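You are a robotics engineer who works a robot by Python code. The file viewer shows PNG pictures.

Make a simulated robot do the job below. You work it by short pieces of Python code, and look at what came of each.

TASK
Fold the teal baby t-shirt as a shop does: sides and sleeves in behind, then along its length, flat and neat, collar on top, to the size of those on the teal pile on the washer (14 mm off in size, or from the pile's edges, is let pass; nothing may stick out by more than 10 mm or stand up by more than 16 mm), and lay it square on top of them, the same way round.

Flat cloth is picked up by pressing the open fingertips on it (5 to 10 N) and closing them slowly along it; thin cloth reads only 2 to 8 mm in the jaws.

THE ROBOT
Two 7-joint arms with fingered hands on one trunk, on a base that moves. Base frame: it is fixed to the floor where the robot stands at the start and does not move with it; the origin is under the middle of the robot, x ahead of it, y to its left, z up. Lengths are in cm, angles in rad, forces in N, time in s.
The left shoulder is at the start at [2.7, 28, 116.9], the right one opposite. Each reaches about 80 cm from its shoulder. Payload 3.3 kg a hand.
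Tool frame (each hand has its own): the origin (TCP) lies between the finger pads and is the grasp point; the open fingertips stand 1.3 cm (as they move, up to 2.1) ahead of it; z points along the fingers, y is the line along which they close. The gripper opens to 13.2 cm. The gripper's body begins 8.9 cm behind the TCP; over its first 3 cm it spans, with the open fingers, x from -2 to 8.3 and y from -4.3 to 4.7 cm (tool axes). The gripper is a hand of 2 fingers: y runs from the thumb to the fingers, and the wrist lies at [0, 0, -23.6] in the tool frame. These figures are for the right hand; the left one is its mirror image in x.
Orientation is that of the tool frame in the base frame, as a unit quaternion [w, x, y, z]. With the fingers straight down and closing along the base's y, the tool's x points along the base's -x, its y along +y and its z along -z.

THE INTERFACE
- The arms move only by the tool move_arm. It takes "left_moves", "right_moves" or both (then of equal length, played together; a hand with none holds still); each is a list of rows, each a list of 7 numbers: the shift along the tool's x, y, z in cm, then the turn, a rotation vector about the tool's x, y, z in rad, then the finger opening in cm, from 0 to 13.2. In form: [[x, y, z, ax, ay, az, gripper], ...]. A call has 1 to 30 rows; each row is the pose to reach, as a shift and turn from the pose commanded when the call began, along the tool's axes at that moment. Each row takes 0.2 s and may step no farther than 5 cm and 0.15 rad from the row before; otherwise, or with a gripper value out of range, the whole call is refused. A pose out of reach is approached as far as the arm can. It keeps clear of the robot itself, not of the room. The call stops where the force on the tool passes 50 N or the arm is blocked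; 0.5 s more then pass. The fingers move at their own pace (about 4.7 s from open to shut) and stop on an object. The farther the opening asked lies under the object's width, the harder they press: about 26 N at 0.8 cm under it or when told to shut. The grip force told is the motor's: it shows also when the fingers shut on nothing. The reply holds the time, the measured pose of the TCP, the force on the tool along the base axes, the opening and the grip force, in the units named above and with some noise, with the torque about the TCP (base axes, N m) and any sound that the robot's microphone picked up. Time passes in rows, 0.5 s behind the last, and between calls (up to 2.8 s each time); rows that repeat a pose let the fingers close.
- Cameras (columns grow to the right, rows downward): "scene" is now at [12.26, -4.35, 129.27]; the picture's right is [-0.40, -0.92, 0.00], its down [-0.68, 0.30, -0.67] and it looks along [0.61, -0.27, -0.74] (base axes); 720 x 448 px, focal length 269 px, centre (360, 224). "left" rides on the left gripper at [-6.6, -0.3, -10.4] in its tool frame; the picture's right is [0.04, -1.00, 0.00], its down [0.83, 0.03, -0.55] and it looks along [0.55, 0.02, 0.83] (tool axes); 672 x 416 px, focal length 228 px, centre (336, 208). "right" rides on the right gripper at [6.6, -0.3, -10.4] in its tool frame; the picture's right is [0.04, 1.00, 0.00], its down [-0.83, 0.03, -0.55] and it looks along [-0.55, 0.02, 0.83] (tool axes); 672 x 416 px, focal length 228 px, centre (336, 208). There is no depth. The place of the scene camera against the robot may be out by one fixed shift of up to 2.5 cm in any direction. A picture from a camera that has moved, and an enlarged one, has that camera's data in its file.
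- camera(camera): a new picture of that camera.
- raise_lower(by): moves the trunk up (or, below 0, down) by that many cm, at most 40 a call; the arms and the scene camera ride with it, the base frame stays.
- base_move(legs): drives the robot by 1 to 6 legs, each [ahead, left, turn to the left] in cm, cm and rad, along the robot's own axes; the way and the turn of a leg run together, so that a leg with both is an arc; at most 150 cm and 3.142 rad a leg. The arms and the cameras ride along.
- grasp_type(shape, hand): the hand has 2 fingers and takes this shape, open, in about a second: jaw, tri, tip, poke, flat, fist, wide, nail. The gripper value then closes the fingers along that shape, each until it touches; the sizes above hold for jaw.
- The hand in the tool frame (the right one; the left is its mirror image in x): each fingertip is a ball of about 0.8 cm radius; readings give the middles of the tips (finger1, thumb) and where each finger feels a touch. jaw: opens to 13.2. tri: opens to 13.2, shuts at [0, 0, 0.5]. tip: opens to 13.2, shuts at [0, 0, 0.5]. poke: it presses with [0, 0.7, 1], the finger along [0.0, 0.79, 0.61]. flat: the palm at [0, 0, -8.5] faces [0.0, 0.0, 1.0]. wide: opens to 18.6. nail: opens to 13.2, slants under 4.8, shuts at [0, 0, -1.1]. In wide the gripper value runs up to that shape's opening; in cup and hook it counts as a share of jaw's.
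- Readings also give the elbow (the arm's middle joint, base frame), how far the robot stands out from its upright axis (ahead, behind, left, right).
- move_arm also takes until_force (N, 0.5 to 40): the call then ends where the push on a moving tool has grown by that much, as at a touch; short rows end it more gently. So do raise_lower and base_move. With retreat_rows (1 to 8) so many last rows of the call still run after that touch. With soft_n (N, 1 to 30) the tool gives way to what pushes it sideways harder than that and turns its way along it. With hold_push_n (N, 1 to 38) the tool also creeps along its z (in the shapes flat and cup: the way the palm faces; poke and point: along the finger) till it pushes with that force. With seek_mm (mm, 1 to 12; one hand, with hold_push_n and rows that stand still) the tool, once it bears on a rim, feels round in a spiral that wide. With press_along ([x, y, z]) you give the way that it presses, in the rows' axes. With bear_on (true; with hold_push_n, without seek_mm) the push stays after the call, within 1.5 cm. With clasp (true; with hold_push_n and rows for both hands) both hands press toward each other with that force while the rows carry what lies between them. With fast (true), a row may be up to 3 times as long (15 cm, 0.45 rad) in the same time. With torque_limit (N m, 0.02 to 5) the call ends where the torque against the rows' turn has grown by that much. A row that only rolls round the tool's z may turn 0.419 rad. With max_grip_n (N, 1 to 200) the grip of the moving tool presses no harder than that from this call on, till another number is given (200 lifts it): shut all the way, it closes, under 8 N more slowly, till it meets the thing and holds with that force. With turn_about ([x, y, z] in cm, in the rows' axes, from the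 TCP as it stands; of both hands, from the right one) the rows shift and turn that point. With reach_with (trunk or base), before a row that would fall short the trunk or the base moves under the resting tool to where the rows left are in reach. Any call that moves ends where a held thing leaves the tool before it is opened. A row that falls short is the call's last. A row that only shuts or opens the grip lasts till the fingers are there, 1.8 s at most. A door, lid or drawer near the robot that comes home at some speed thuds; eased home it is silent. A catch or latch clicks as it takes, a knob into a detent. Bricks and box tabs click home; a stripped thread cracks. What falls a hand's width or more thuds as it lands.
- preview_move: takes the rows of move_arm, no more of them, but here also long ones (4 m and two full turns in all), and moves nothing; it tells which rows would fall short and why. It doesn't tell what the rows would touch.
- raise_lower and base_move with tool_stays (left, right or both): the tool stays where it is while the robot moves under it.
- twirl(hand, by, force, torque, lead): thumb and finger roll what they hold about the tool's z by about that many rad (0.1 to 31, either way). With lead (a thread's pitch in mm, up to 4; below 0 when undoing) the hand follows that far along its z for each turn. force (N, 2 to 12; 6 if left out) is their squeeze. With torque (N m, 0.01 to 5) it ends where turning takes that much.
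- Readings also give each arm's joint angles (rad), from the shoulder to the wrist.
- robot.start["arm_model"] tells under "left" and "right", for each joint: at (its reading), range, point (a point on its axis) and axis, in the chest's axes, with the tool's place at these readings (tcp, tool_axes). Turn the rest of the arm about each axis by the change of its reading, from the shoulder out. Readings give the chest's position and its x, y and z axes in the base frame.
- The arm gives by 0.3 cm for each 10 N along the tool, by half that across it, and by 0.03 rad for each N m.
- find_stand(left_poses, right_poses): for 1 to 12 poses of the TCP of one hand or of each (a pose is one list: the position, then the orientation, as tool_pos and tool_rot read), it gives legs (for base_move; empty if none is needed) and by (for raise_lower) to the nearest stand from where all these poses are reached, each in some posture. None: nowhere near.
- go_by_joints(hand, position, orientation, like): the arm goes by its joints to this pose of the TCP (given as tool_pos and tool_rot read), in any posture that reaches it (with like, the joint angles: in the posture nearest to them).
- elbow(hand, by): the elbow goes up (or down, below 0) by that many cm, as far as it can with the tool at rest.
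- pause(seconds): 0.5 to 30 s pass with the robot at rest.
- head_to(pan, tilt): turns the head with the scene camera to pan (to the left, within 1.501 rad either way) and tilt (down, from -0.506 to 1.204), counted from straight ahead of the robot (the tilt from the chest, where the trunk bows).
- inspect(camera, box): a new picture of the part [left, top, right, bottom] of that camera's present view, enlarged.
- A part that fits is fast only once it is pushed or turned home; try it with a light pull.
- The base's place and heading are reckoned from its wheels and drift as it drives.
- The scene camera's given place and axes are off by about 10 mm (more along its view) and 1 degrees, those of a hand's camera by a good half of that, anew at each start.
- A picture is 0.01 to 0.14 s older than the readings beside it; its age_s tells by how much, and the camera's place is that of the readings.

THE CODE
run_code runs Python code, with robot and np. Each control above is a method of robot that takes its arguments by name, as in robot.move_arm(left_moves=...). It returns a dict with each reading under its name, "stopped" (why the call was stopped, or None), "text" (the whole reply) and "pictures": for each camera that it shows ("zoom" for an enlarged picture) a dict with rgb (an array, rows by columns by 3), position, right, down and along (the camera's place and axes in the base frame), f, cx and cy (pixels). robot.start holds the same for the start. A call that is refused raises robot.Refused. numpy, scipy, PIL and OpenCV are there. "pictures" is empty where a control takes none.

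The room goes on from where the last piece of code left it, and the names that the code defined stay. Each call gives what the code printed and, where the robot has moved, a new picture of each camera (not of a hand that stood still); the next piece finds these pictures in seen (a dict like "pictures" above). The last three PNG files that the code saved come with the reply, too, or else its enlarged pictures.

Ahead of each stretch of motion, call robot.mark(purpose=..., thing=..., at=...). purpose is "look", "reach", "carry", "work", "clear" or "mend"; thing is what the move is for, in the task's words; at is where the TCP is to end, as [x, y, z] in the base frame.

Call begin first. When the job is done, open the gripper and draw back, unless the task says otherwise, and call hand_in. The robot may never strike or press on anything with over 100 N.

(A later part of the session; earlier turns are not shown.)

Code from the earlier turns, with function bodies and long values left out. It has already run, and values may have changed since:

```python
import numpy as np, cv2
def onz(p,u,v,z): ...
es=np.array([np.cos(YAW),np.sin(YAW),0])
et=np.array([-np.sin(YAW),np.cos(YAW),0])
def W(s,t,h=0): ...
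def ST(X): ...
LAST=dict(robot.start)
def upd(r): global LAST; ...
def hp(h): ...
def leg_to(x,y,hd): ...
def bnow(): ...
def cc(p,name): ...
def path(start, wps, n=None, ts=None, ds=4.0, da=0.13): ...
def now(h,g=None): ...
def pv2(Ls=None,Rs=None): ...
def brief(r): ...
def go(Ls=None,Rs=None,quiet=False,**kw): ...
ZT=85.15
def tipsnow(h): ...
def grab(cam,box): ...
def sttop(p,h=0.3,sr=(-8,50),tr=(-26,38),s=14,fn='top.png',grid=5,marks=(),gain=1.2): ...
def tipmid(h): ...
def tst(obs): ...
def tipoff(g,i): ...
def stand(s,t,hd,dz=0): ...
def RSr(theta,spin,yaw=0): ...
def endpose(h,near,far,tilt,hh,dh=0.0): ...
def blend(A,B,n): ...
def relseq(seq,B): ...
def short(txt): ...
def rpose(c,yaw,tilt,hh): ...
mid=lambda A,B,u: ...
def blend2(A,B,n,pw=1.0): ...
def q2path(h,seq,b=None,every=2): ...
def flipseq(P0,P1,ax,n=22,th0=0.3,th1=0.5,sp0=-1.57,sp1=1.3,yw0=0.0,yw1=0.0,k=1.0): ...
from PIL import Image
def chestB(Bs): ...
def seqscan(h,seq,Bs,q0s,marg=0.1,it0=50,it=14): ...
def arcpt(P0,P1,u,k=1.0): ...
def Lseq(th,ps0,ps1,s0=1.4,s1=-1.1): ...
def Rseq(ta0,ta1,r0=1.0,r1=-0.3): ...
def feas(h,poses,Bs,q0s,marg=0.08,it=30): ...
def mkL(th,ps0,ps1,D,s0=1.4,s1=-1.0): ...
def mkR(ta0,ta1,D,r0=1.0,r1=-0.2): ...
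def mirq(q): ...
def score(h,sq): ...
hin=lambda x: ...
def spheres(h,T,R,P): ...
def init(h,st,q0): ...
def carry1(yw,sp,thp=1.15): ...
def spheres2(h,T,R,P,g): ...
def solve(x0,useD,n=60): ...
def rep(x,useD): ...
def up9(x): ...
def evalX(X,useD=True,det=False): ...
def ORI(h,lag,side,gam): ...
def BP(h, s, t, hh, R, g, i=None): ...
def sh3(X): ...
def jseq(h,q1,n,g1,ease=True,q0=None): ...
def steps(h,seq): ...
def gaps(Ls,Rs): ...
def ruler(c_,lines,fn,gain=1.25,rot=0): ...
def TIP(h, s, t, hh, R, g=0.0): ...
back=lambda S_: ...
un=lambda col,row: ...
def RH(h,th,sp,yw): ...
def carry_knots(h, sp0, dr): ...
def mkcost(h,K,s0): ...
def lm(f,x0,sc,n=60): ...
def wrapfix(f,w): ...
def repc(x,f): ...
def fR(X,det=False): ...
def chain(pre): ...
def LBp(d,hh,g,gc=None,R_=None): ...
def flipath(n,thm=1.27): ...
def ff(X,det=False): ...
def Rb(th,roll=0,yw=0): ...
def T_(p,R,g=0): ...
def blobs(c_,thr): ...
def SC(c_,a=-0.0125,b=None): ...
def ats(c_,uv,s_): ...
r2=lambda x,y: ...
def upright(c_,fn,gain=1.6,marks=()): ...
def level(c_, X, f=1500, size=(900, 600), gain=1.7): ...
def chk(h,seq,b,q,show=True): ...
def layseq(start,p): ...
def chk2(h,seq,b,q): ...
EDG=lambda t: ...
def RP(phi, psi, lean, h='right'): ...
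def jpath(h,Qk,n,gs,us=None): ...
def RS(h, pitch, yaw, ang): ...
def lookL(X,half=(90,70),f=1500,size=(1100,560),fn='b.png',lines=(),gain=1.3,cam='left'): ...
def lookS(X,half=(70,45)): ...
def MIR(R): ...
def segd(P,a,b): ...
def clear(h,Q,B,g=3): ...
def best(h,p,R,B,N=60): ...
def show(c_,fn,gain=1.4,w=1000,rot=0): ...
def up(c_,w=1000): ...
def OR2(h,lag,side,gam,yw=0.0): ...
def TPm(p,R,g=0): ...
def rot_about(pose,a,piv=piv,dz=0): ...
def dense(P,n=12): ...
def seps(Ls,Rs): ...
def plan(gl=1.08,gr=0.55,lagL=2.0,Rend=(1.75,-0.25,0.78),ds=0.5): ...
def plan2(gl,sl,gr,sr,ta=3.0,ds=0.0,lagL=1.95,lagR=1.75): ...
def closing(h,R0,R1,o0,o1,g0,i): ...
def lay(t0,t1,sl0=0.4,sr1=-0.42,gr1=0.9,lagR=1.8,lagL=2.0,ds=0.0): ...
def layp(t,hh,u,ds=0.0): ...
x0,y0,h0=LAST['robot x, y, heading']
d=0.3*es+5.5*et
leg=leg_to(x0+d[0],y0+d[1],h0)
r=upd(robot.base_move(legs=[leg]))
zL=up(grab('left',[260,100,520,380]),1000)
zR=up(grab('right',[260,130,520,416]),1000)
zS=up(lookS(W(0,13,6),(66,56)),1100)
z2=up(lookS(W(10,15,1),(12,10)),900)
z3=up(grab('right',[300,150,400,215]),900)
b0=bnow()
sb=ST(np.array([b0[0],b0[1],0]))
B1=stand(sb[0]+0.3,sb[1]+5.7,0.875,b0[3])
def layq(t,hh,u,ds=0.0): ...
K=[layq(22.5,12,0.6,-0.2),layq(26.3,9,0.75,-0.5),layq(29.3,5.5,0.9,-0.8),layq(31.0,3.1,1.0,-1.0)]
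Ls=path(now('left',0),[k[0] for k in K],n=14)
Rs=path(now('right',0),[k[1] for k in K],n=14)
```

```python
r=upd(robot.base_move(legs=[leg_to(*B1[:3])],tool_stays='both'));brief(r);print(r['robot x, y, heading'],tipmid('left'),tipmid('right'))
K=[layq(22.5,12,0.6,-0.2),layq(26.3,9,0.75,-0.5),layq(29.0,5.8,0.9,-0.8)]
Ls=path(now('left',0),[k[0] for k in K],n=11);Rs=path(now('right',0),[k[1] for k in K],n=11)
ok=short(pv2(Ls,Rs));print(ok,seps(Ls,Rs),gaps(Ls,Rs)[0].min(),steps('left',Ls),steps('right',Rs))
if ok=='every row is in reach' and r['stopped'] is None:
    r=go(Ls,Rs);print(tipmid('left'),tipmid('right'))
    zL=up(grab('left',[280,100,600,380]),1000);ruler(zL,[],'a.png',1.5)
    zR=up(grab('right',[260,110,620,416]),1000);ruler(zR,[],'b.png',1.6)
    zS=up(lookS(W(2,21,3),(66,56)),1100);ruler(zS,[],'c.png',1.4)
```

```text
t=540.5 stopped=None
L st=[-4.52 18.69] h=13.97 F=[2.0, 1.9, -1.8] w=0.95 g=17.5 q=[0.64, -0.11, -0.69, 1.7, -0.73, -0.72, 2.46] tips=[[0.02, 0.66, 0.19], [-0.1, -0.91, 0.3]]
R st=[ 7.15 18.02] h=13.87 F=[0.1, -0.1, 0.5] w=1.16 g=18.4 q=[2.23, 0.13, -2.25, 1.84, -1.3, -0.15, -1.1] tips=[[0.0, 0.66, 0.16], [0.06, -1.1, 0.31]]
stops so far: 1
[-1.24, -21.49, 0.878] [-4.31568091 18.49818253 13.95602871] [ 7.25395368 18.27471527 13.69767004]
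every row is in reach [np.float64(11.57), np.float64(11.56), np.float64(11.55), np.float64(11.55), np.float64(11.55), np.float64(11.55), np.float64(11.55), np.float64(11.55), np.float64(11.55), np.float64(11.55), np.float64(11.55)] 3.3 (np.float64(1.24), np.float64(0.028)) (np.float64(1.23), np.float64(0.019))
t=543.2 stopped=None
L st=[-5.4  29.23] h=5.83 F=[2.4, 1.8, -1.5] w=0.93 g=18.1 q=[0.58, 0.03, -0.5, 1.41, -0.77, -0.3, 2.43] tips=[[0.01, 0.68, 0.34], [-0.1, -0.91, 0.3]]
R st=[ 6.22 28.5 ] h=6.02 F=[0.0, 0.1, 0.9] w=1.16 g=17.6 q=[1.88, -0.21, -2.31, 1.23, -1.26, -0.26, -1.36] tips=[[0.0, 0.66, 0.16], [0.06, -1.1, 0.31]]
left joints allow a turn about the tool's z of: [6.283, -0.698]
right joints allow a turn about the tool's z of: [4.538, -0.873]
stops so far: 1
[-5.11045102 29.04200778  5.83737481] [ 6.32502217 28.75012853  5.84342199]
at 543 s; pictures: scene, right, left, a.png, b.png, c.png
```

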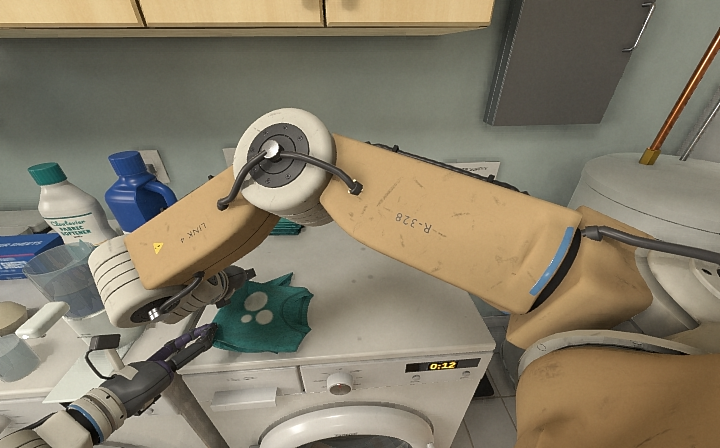

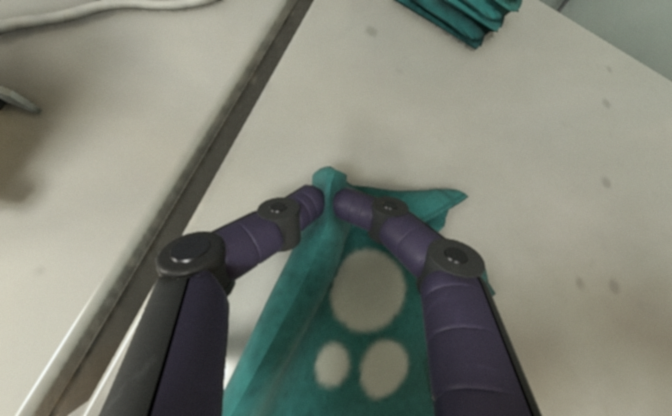

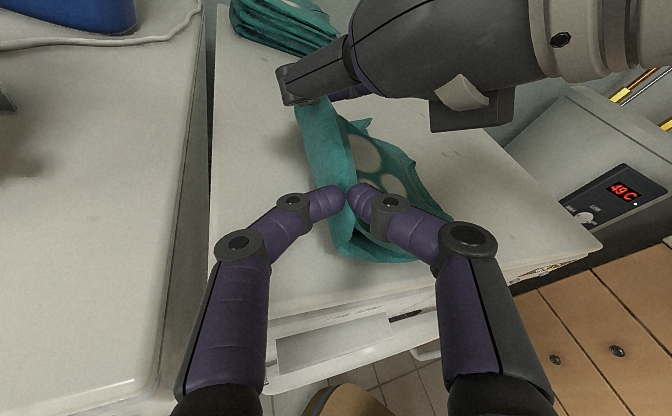

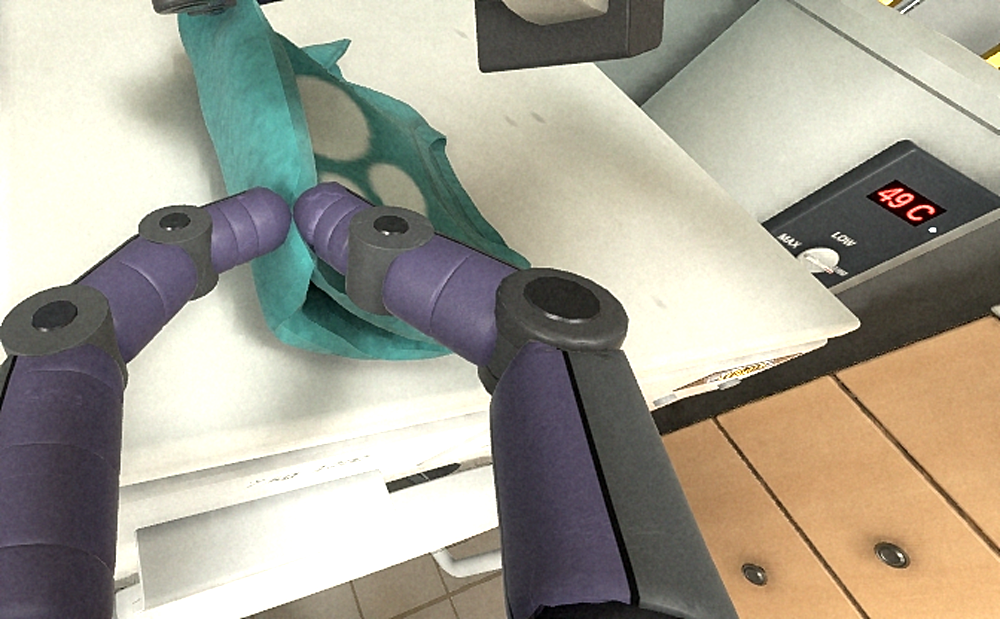

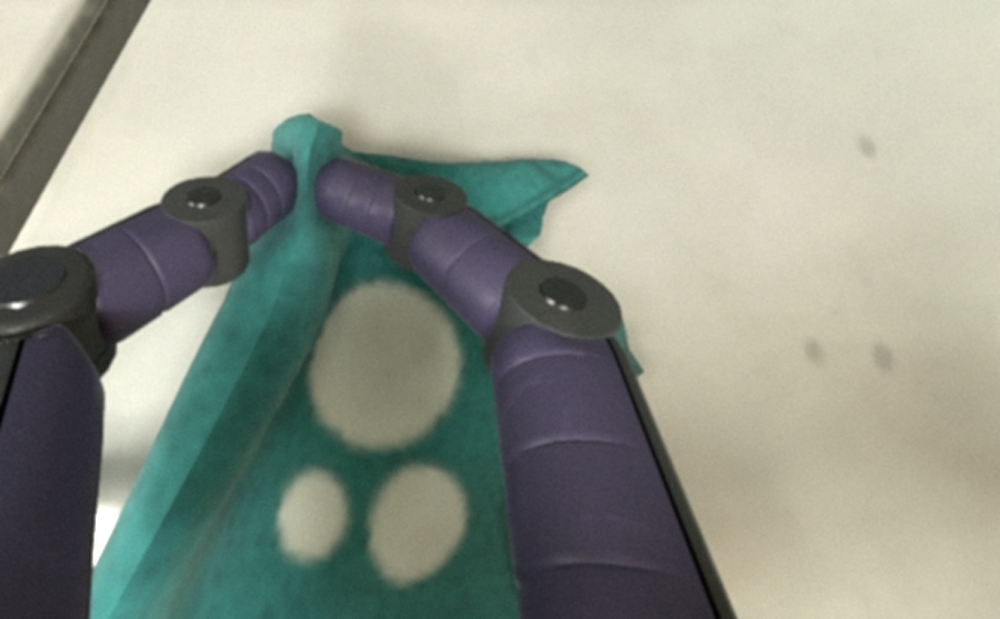

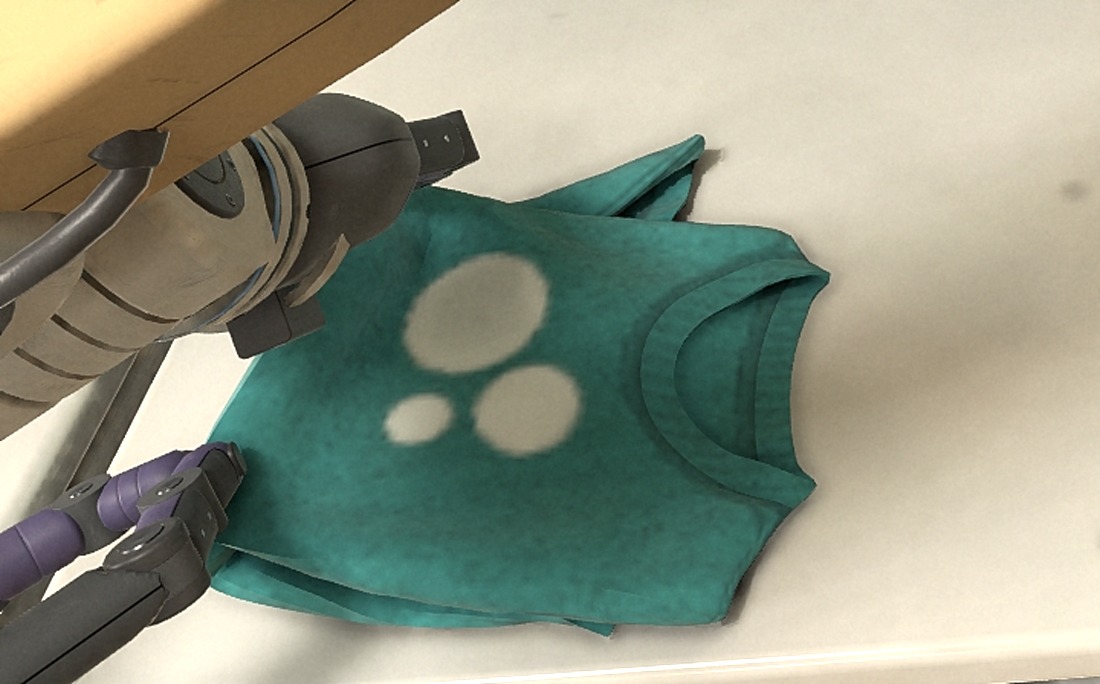

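```python
print('tip',tst([(zR,586,174),(zS,701,137),(zL,350,40)]),'hinge',tst([(zR,541,232),(zS,686,205)]),'neck',sh3(onz(zS,829,277,ZT+0.3)),sh3(onz(zS,816,484,ZT+0.3)),'near hem',sh3(onz(zS,612,637,ZT+0.2)))
K=[layq(30.2,4.2,0.96,-0.85),layq(31.0,2.9,1.03,-0.9)]
Ls=path(now('left',0),[k[0] for k in K],n=5);Rs=path(now('right',0),[k[1] for k in K],n=5)
ok=short(pv2(Ls,Rs));print(ok,q2path('right',Rs)[-1].round(2))
if ok=='every row is in reach':
    r=go(Ls,Rs,until_force=4);print([sh3(x) for x in tipsnow('left')],[sh3(x) for x in tipsnow('right')])
    zL=up(grab('left',[260,100,600,380]),1000);ruler(zL,[],'a.png',1.5)
    zR=up(grab('right',[260,110,620,416]),1000);ruler(zR,[],'b.png',1.6)
    zS=up(lookS(W(2,22,3),(66,56)),1100);ruler(zS,[],'c.png',1.4)
```

```text
tip (array([13.22, 18.55,  1.99]), array([0.09, 0.08, 0.1 ])) hinge (array([10.82, 18.82,  0.5 ]), array([0.03, 0.03])) neck [ 7.37 12.66  0.3 ] [-1.51 11.7   0.3 ] near hem [-6.77 17.05  0.2 ]
every row is in reach [ 1.76 -0.29 -2.4   1.07 -1.19 -0.29 -1.43]
t=545.1 stopped=None
L st=[-5.47 31.16] h=2.87 F=[2.6, 2.4, -1.1] w=0.82 g=18.0 q=[0.6, 0.04, -0.49, 1.26, -0.77, -0.18, 2.41] tips=[[0.01, 0.68, 0.34], [-0.1, -0.91, 0.3]]
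R st=[ 6.28 30.4 ] h=3.07 F=[-0.2, -0.2, 1.0] w=1.10 g=18.0 q=[1.72, -0.22, -2.24, 1.05, -1.27, -0.41, -1.52] tips=[[0.0, 0.66, 0.16], [0.06, -1.1, 0.31]]
left joints allow a turn about the tool's z of: [6.283, -0.873]
right joints allow a turn about the tool's z of: [6.283, -0.873]
stops so far: 1
[array([-5.05, 31.64,  2.46]), array([-5.32, 30.32,  3.31])] [array([ 6.68, 29.85,  3.11]), array([ 6.09, 31.46,  2.68])]
at 545 s; pictures: scene, right, left, a.png, b.png, c.png
```

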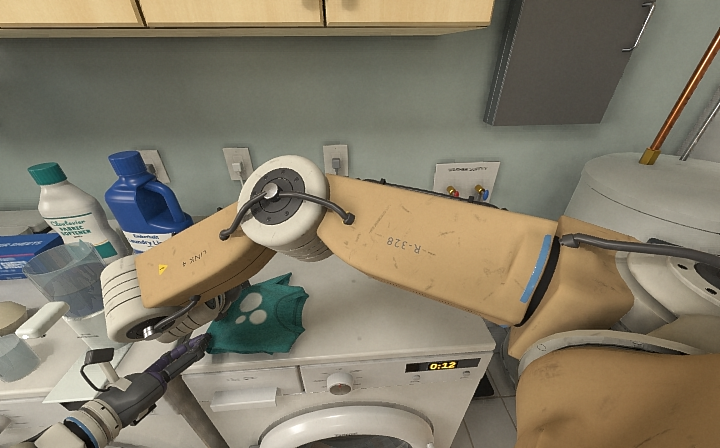

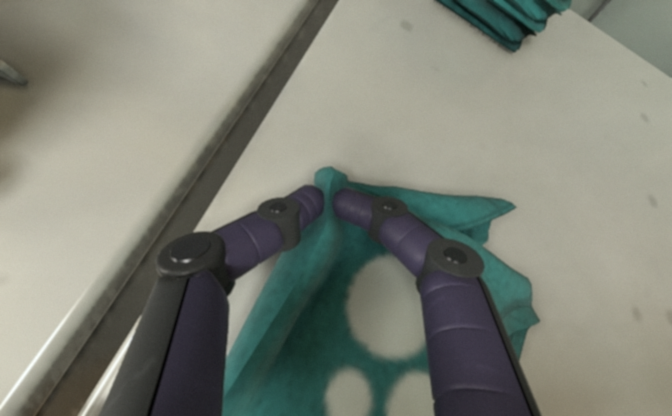

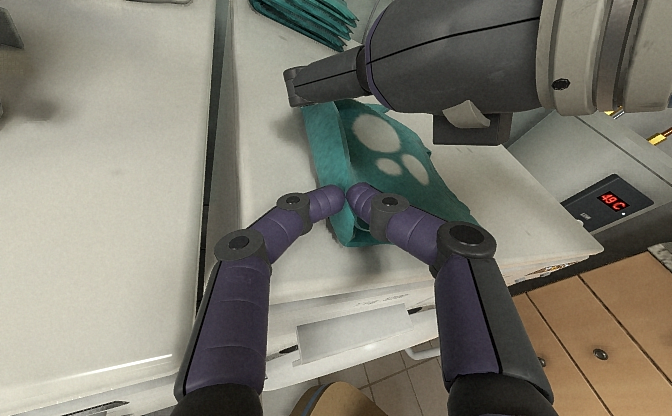

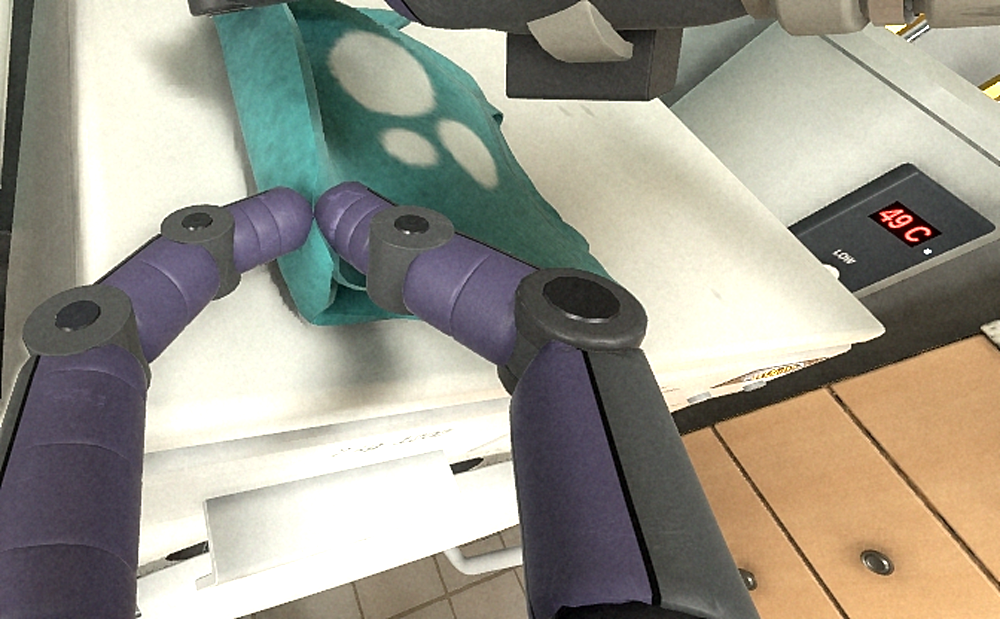

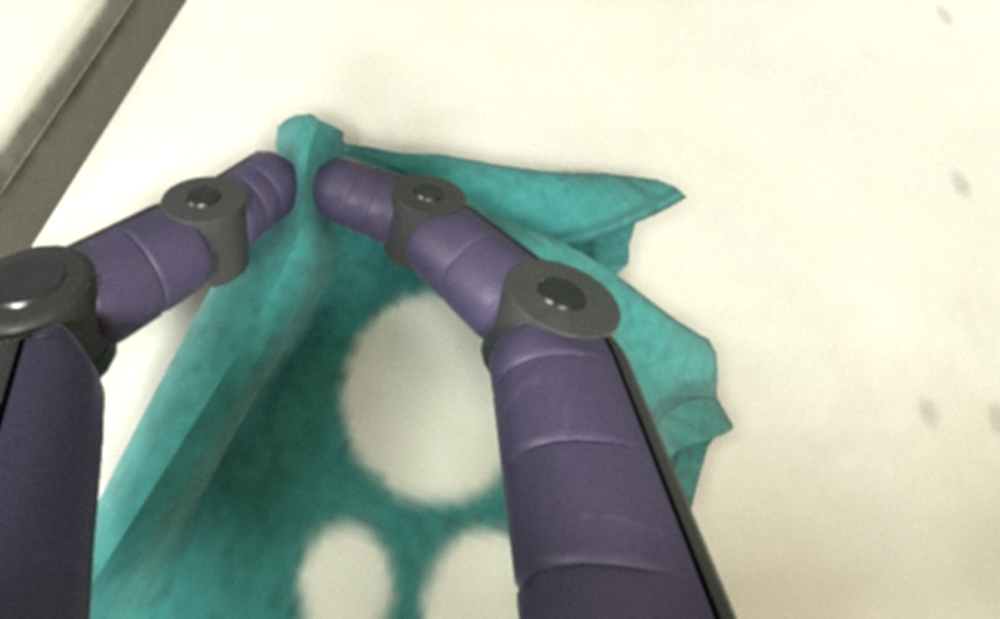

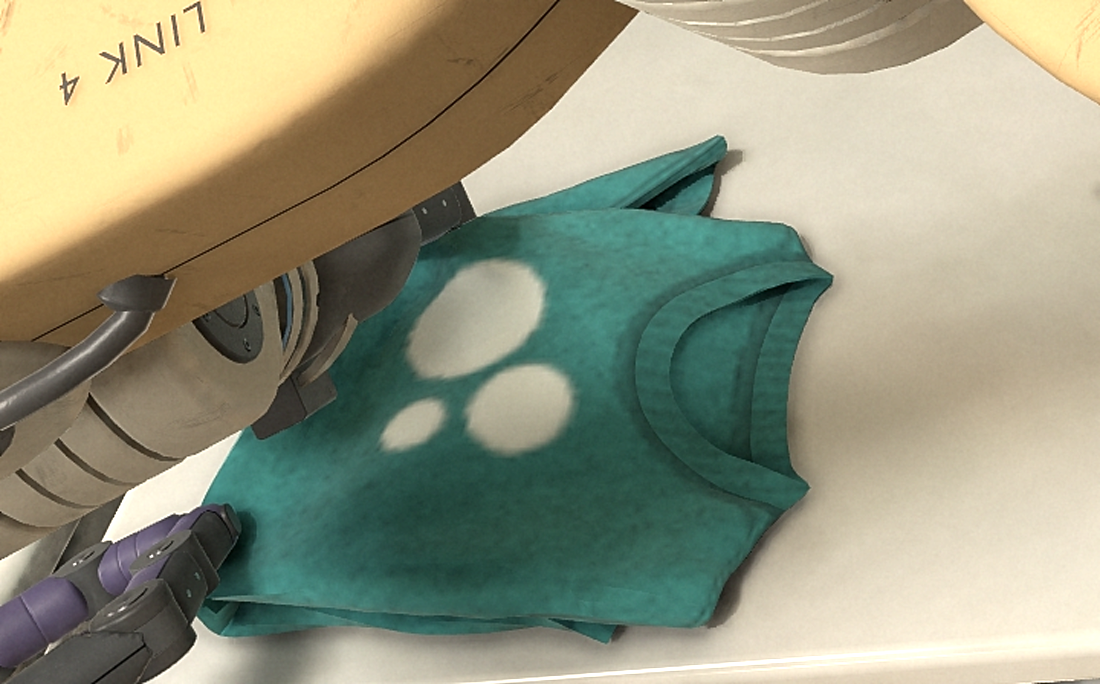

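```python
RL_=hp('left')[1];RR_=hp('right')[1]
def rel(h,R,i,p0):
    out=[]
    for dt_,dh,ge,gc in [(0.1,0.05,0.5,1.4),(0.25,0.15,1.1,1.8),(0.45,0.25,1.6,2.0),(0.7,0.35,2.0,2.0),(0.9,0.9,2.0,2.0),(0.8,2.0,2.0,2.0),(0.3,3.6,2.0,2.0),(-0.8,5.2,2.0,2.0)]:
        p,_,_=BP(h,p0[0],p0[1]+dt_,p0[2]+dh,R,ge,i);out.append((p,R,gc))
    return out
Ls=rel('left',RL_,1,sh3(tipsnow('left')[1]));Rs=rel('right',RR_,0,sh3(tipsnow('right')[0]))
ok=short(pv2(Ls,Rs));print(ok,q2path('right',Rs)[:,1].min().round(2),[sh3(p+R@tipoff(g,0)).tolist() for p,R,g in Ls[3:4]])
if ok=='every row is in reach':
    robot.mark(purpose='clear',thing='teal t-shirt: fold',at=[float(x) for x in Rs[-1][0]])
    r=go(Ls,Rs)
    zL=up(grab('left',[260,100,600,380]),1000);ruler(zL,[],'a.png',1.5)
    zR=up(grab('right',[260,110,620,416]),1000);ruler(zR,[],'b.png',1.6)
    zS=up(lookS(W(2,22,3),(66,56)),1100);ruler(zS,[],'c.png',1.4)
```

```text
every row is in reach -0.3 [[-4.69, 34.14, 1.98]]
t=547.1 stopped=None
L st=[-5.43 31.3 ] h=7.70 F=[2.1, 2.5, -1.1] w=1.94 g=0.0 q=[0.64, 0.04, -0.45, 1.39, -0.85, -0.29, 2.54] tips=[[0.02, 1.84, 0.52], [-0.02, -1.89, 0.5]]
R st=[ 5.69 30.47] h=8.27 F=[-0.2, 0.1, 0.3] w=1.92 g=0.0 q=[1.81, -0.19, -2.1, 1.11, -1.39, -0.42, -1.55] tips=[[-0.02, 1.79, 0.52], [0.02, -1.91, 0.49]]
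left joints allow a turn about the tool's z of: [6.283, -0.698]
right joints allow a turn about the tool's z of: [4.538, -1.396]
stops so far: 1
at 547 s; pictures: scene, right, left, a.png, b.png, c.png
```

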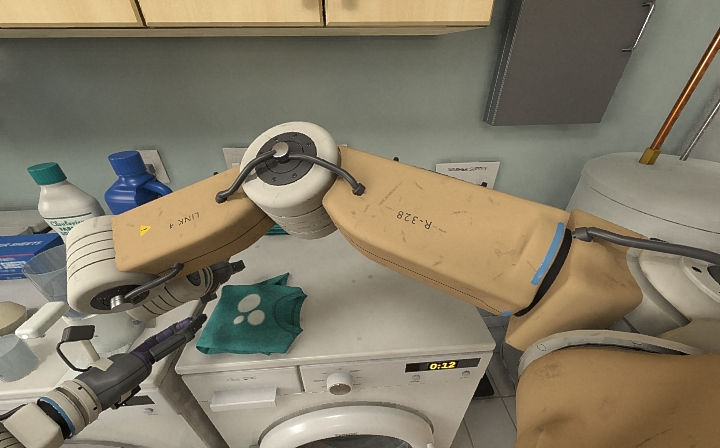

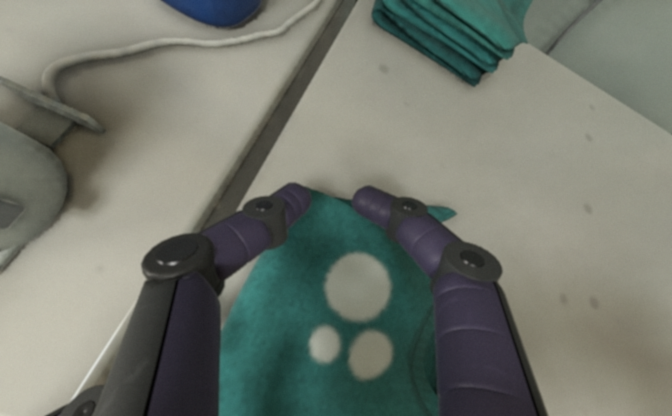

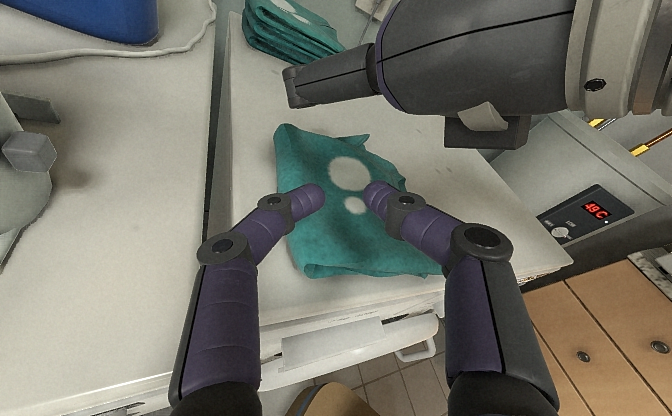

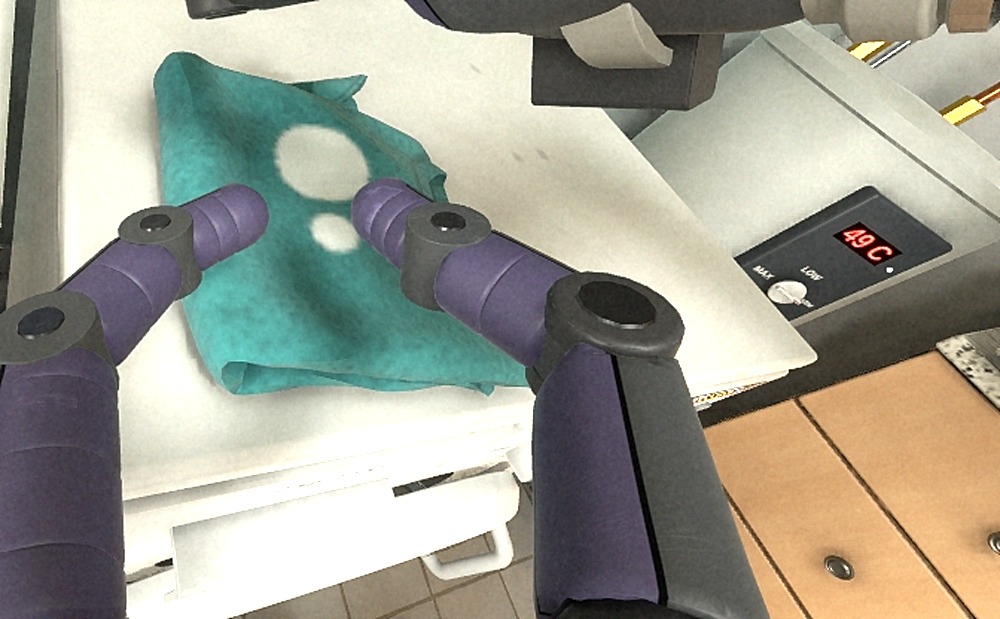

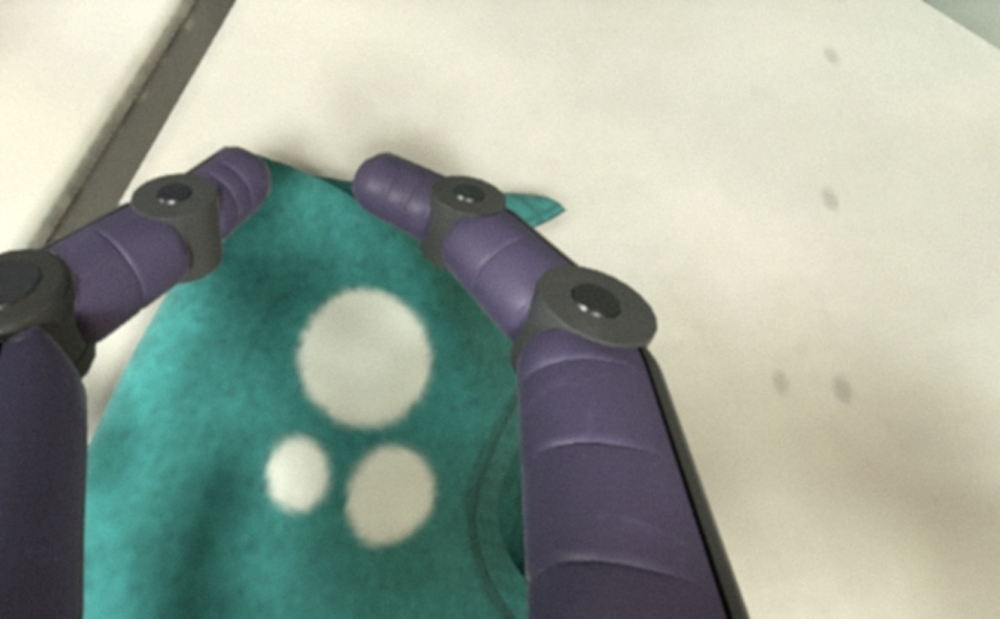

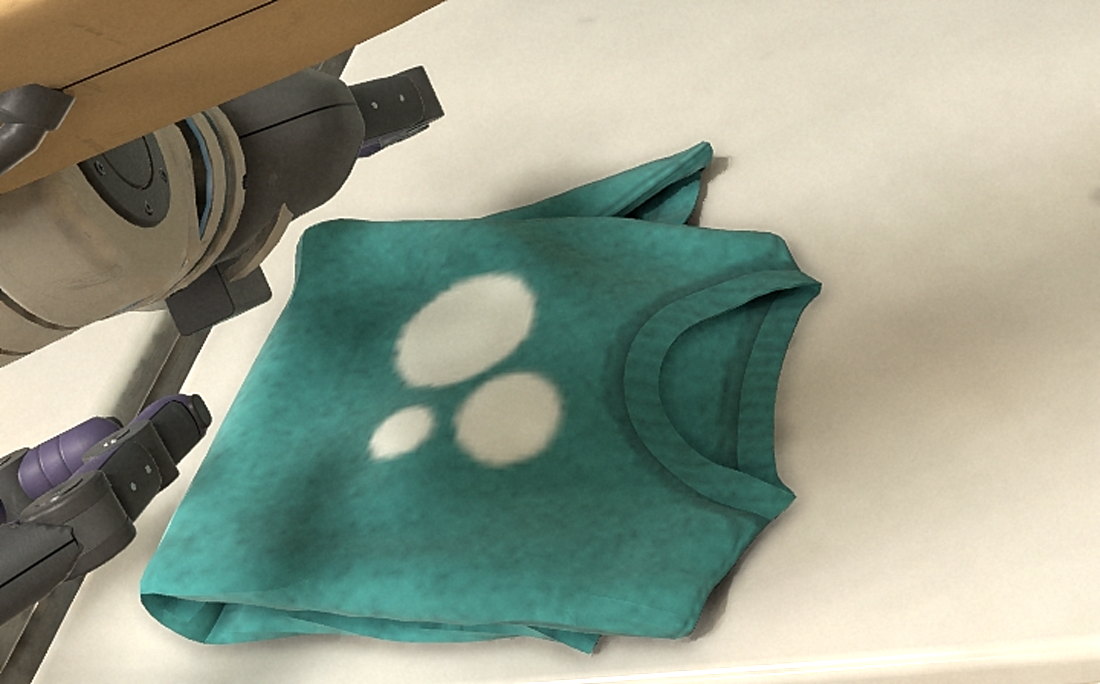

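```python
cS=lookS(W(3,22,1),half=(75,55))
sttop(cS,h=1.0,sr=(-12,22),tr=(5,40),s=28,fn='a.png')
Image.fromarray(np.clip(up(cS,1100)['rgb']*1.2,0,255).astype('u1')).save('b.png')
pl=cc(robot.camera(camera='left')['pictures']['left'],'left');pr=cc(robot.camera(camera='right')['pictures']['right'],'right')
Image.fromarray(np.clip(np.vstack([pl['rgb'],pr['rgb']])*1.3,0,255).astype('u1')).resize((1008,1248)).save('c.png')
print(sh3(pl['position']),sh3(pr['position']),sh3(cS['position']))
```

```text
[-12.66  37.32  15.72] [ 1.71 31.35 19.09] [-35.21   0.96  47.26]
at 547 s; pictures: a.png, b.png, c.png
```

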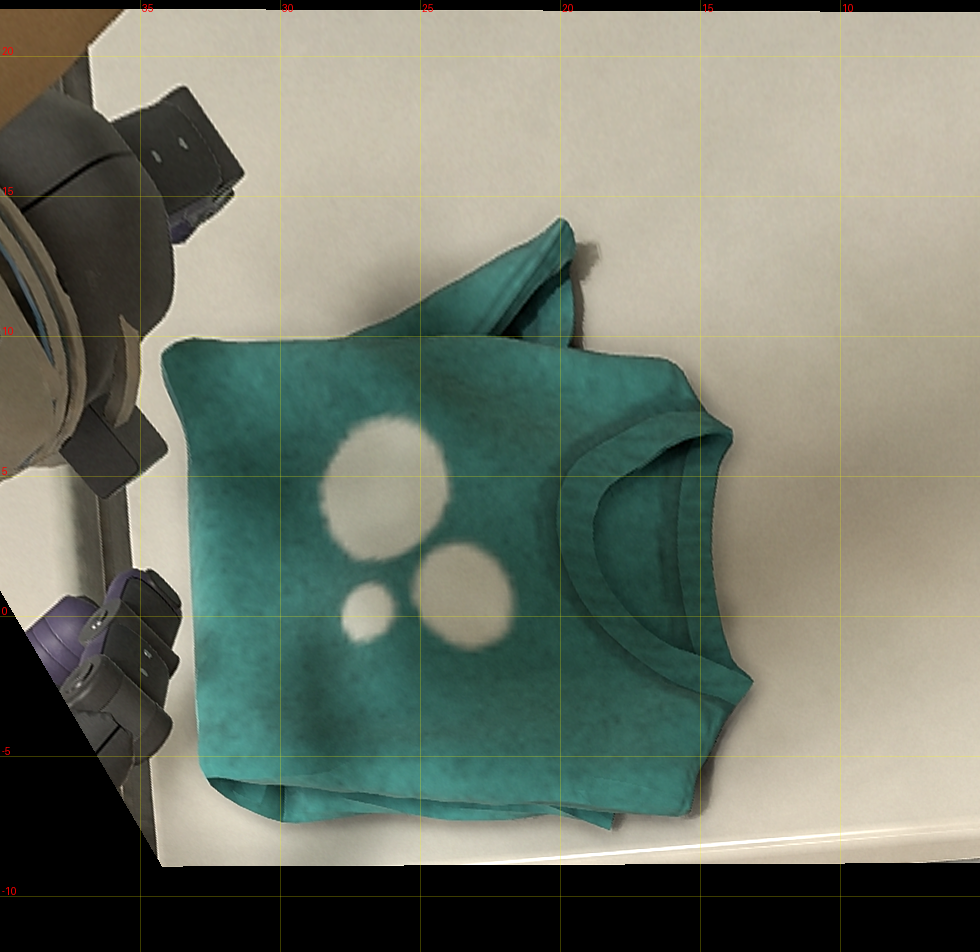

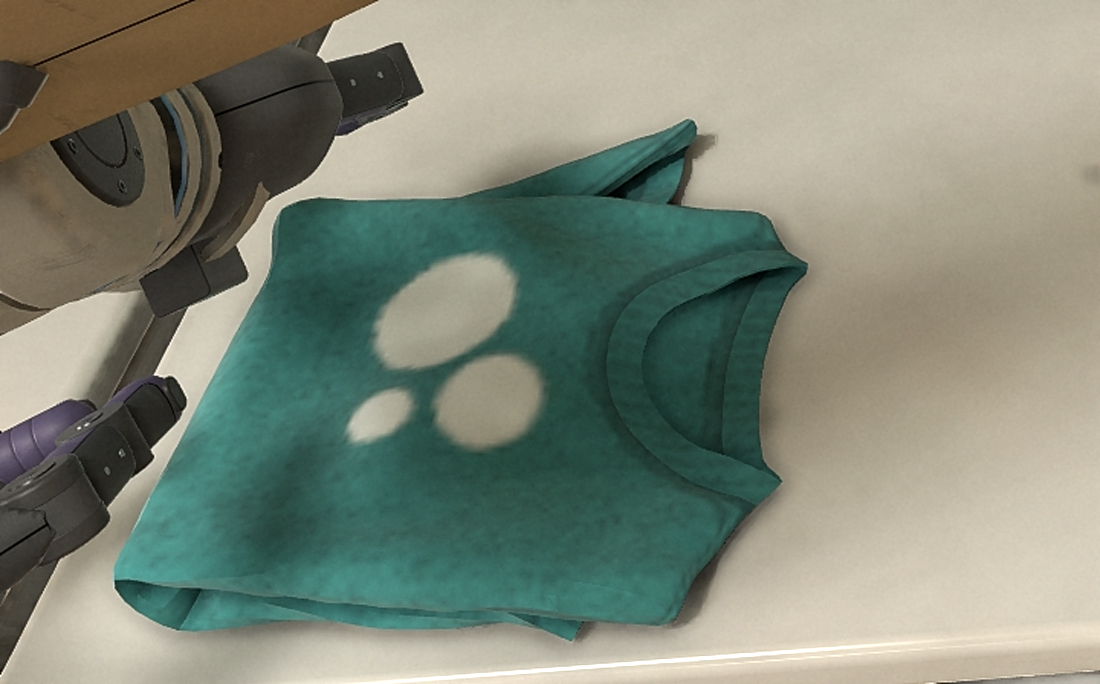

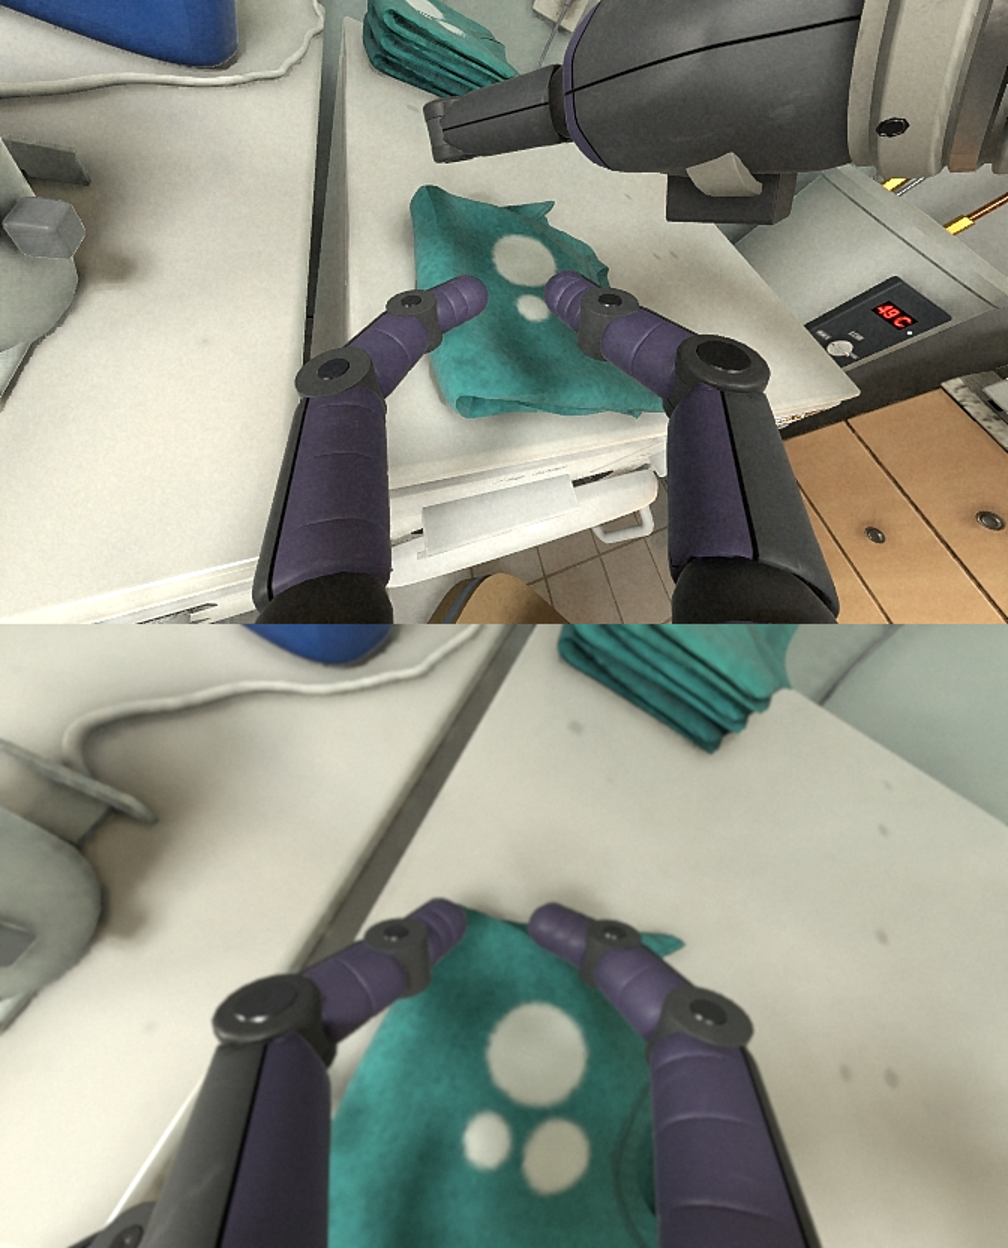

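```python
c1=lookS(W(11,21,1),half=(32,20))
Image.fromarray(np.clip(up(c1,1100)['rgb']*1.5,0,255).astype('u1')).save('a.png')
L1=lookL(W(10,22,1.5),half=(70,50),f=2600,size=(1100,640),fn='b.png')
L2=lookL(W(-6,23,1.0),half=(100,50),f=900,size=(1100,500),fn='c.png')
```

```text
at 547 s; pictures: a.png, b.png, c.png
```

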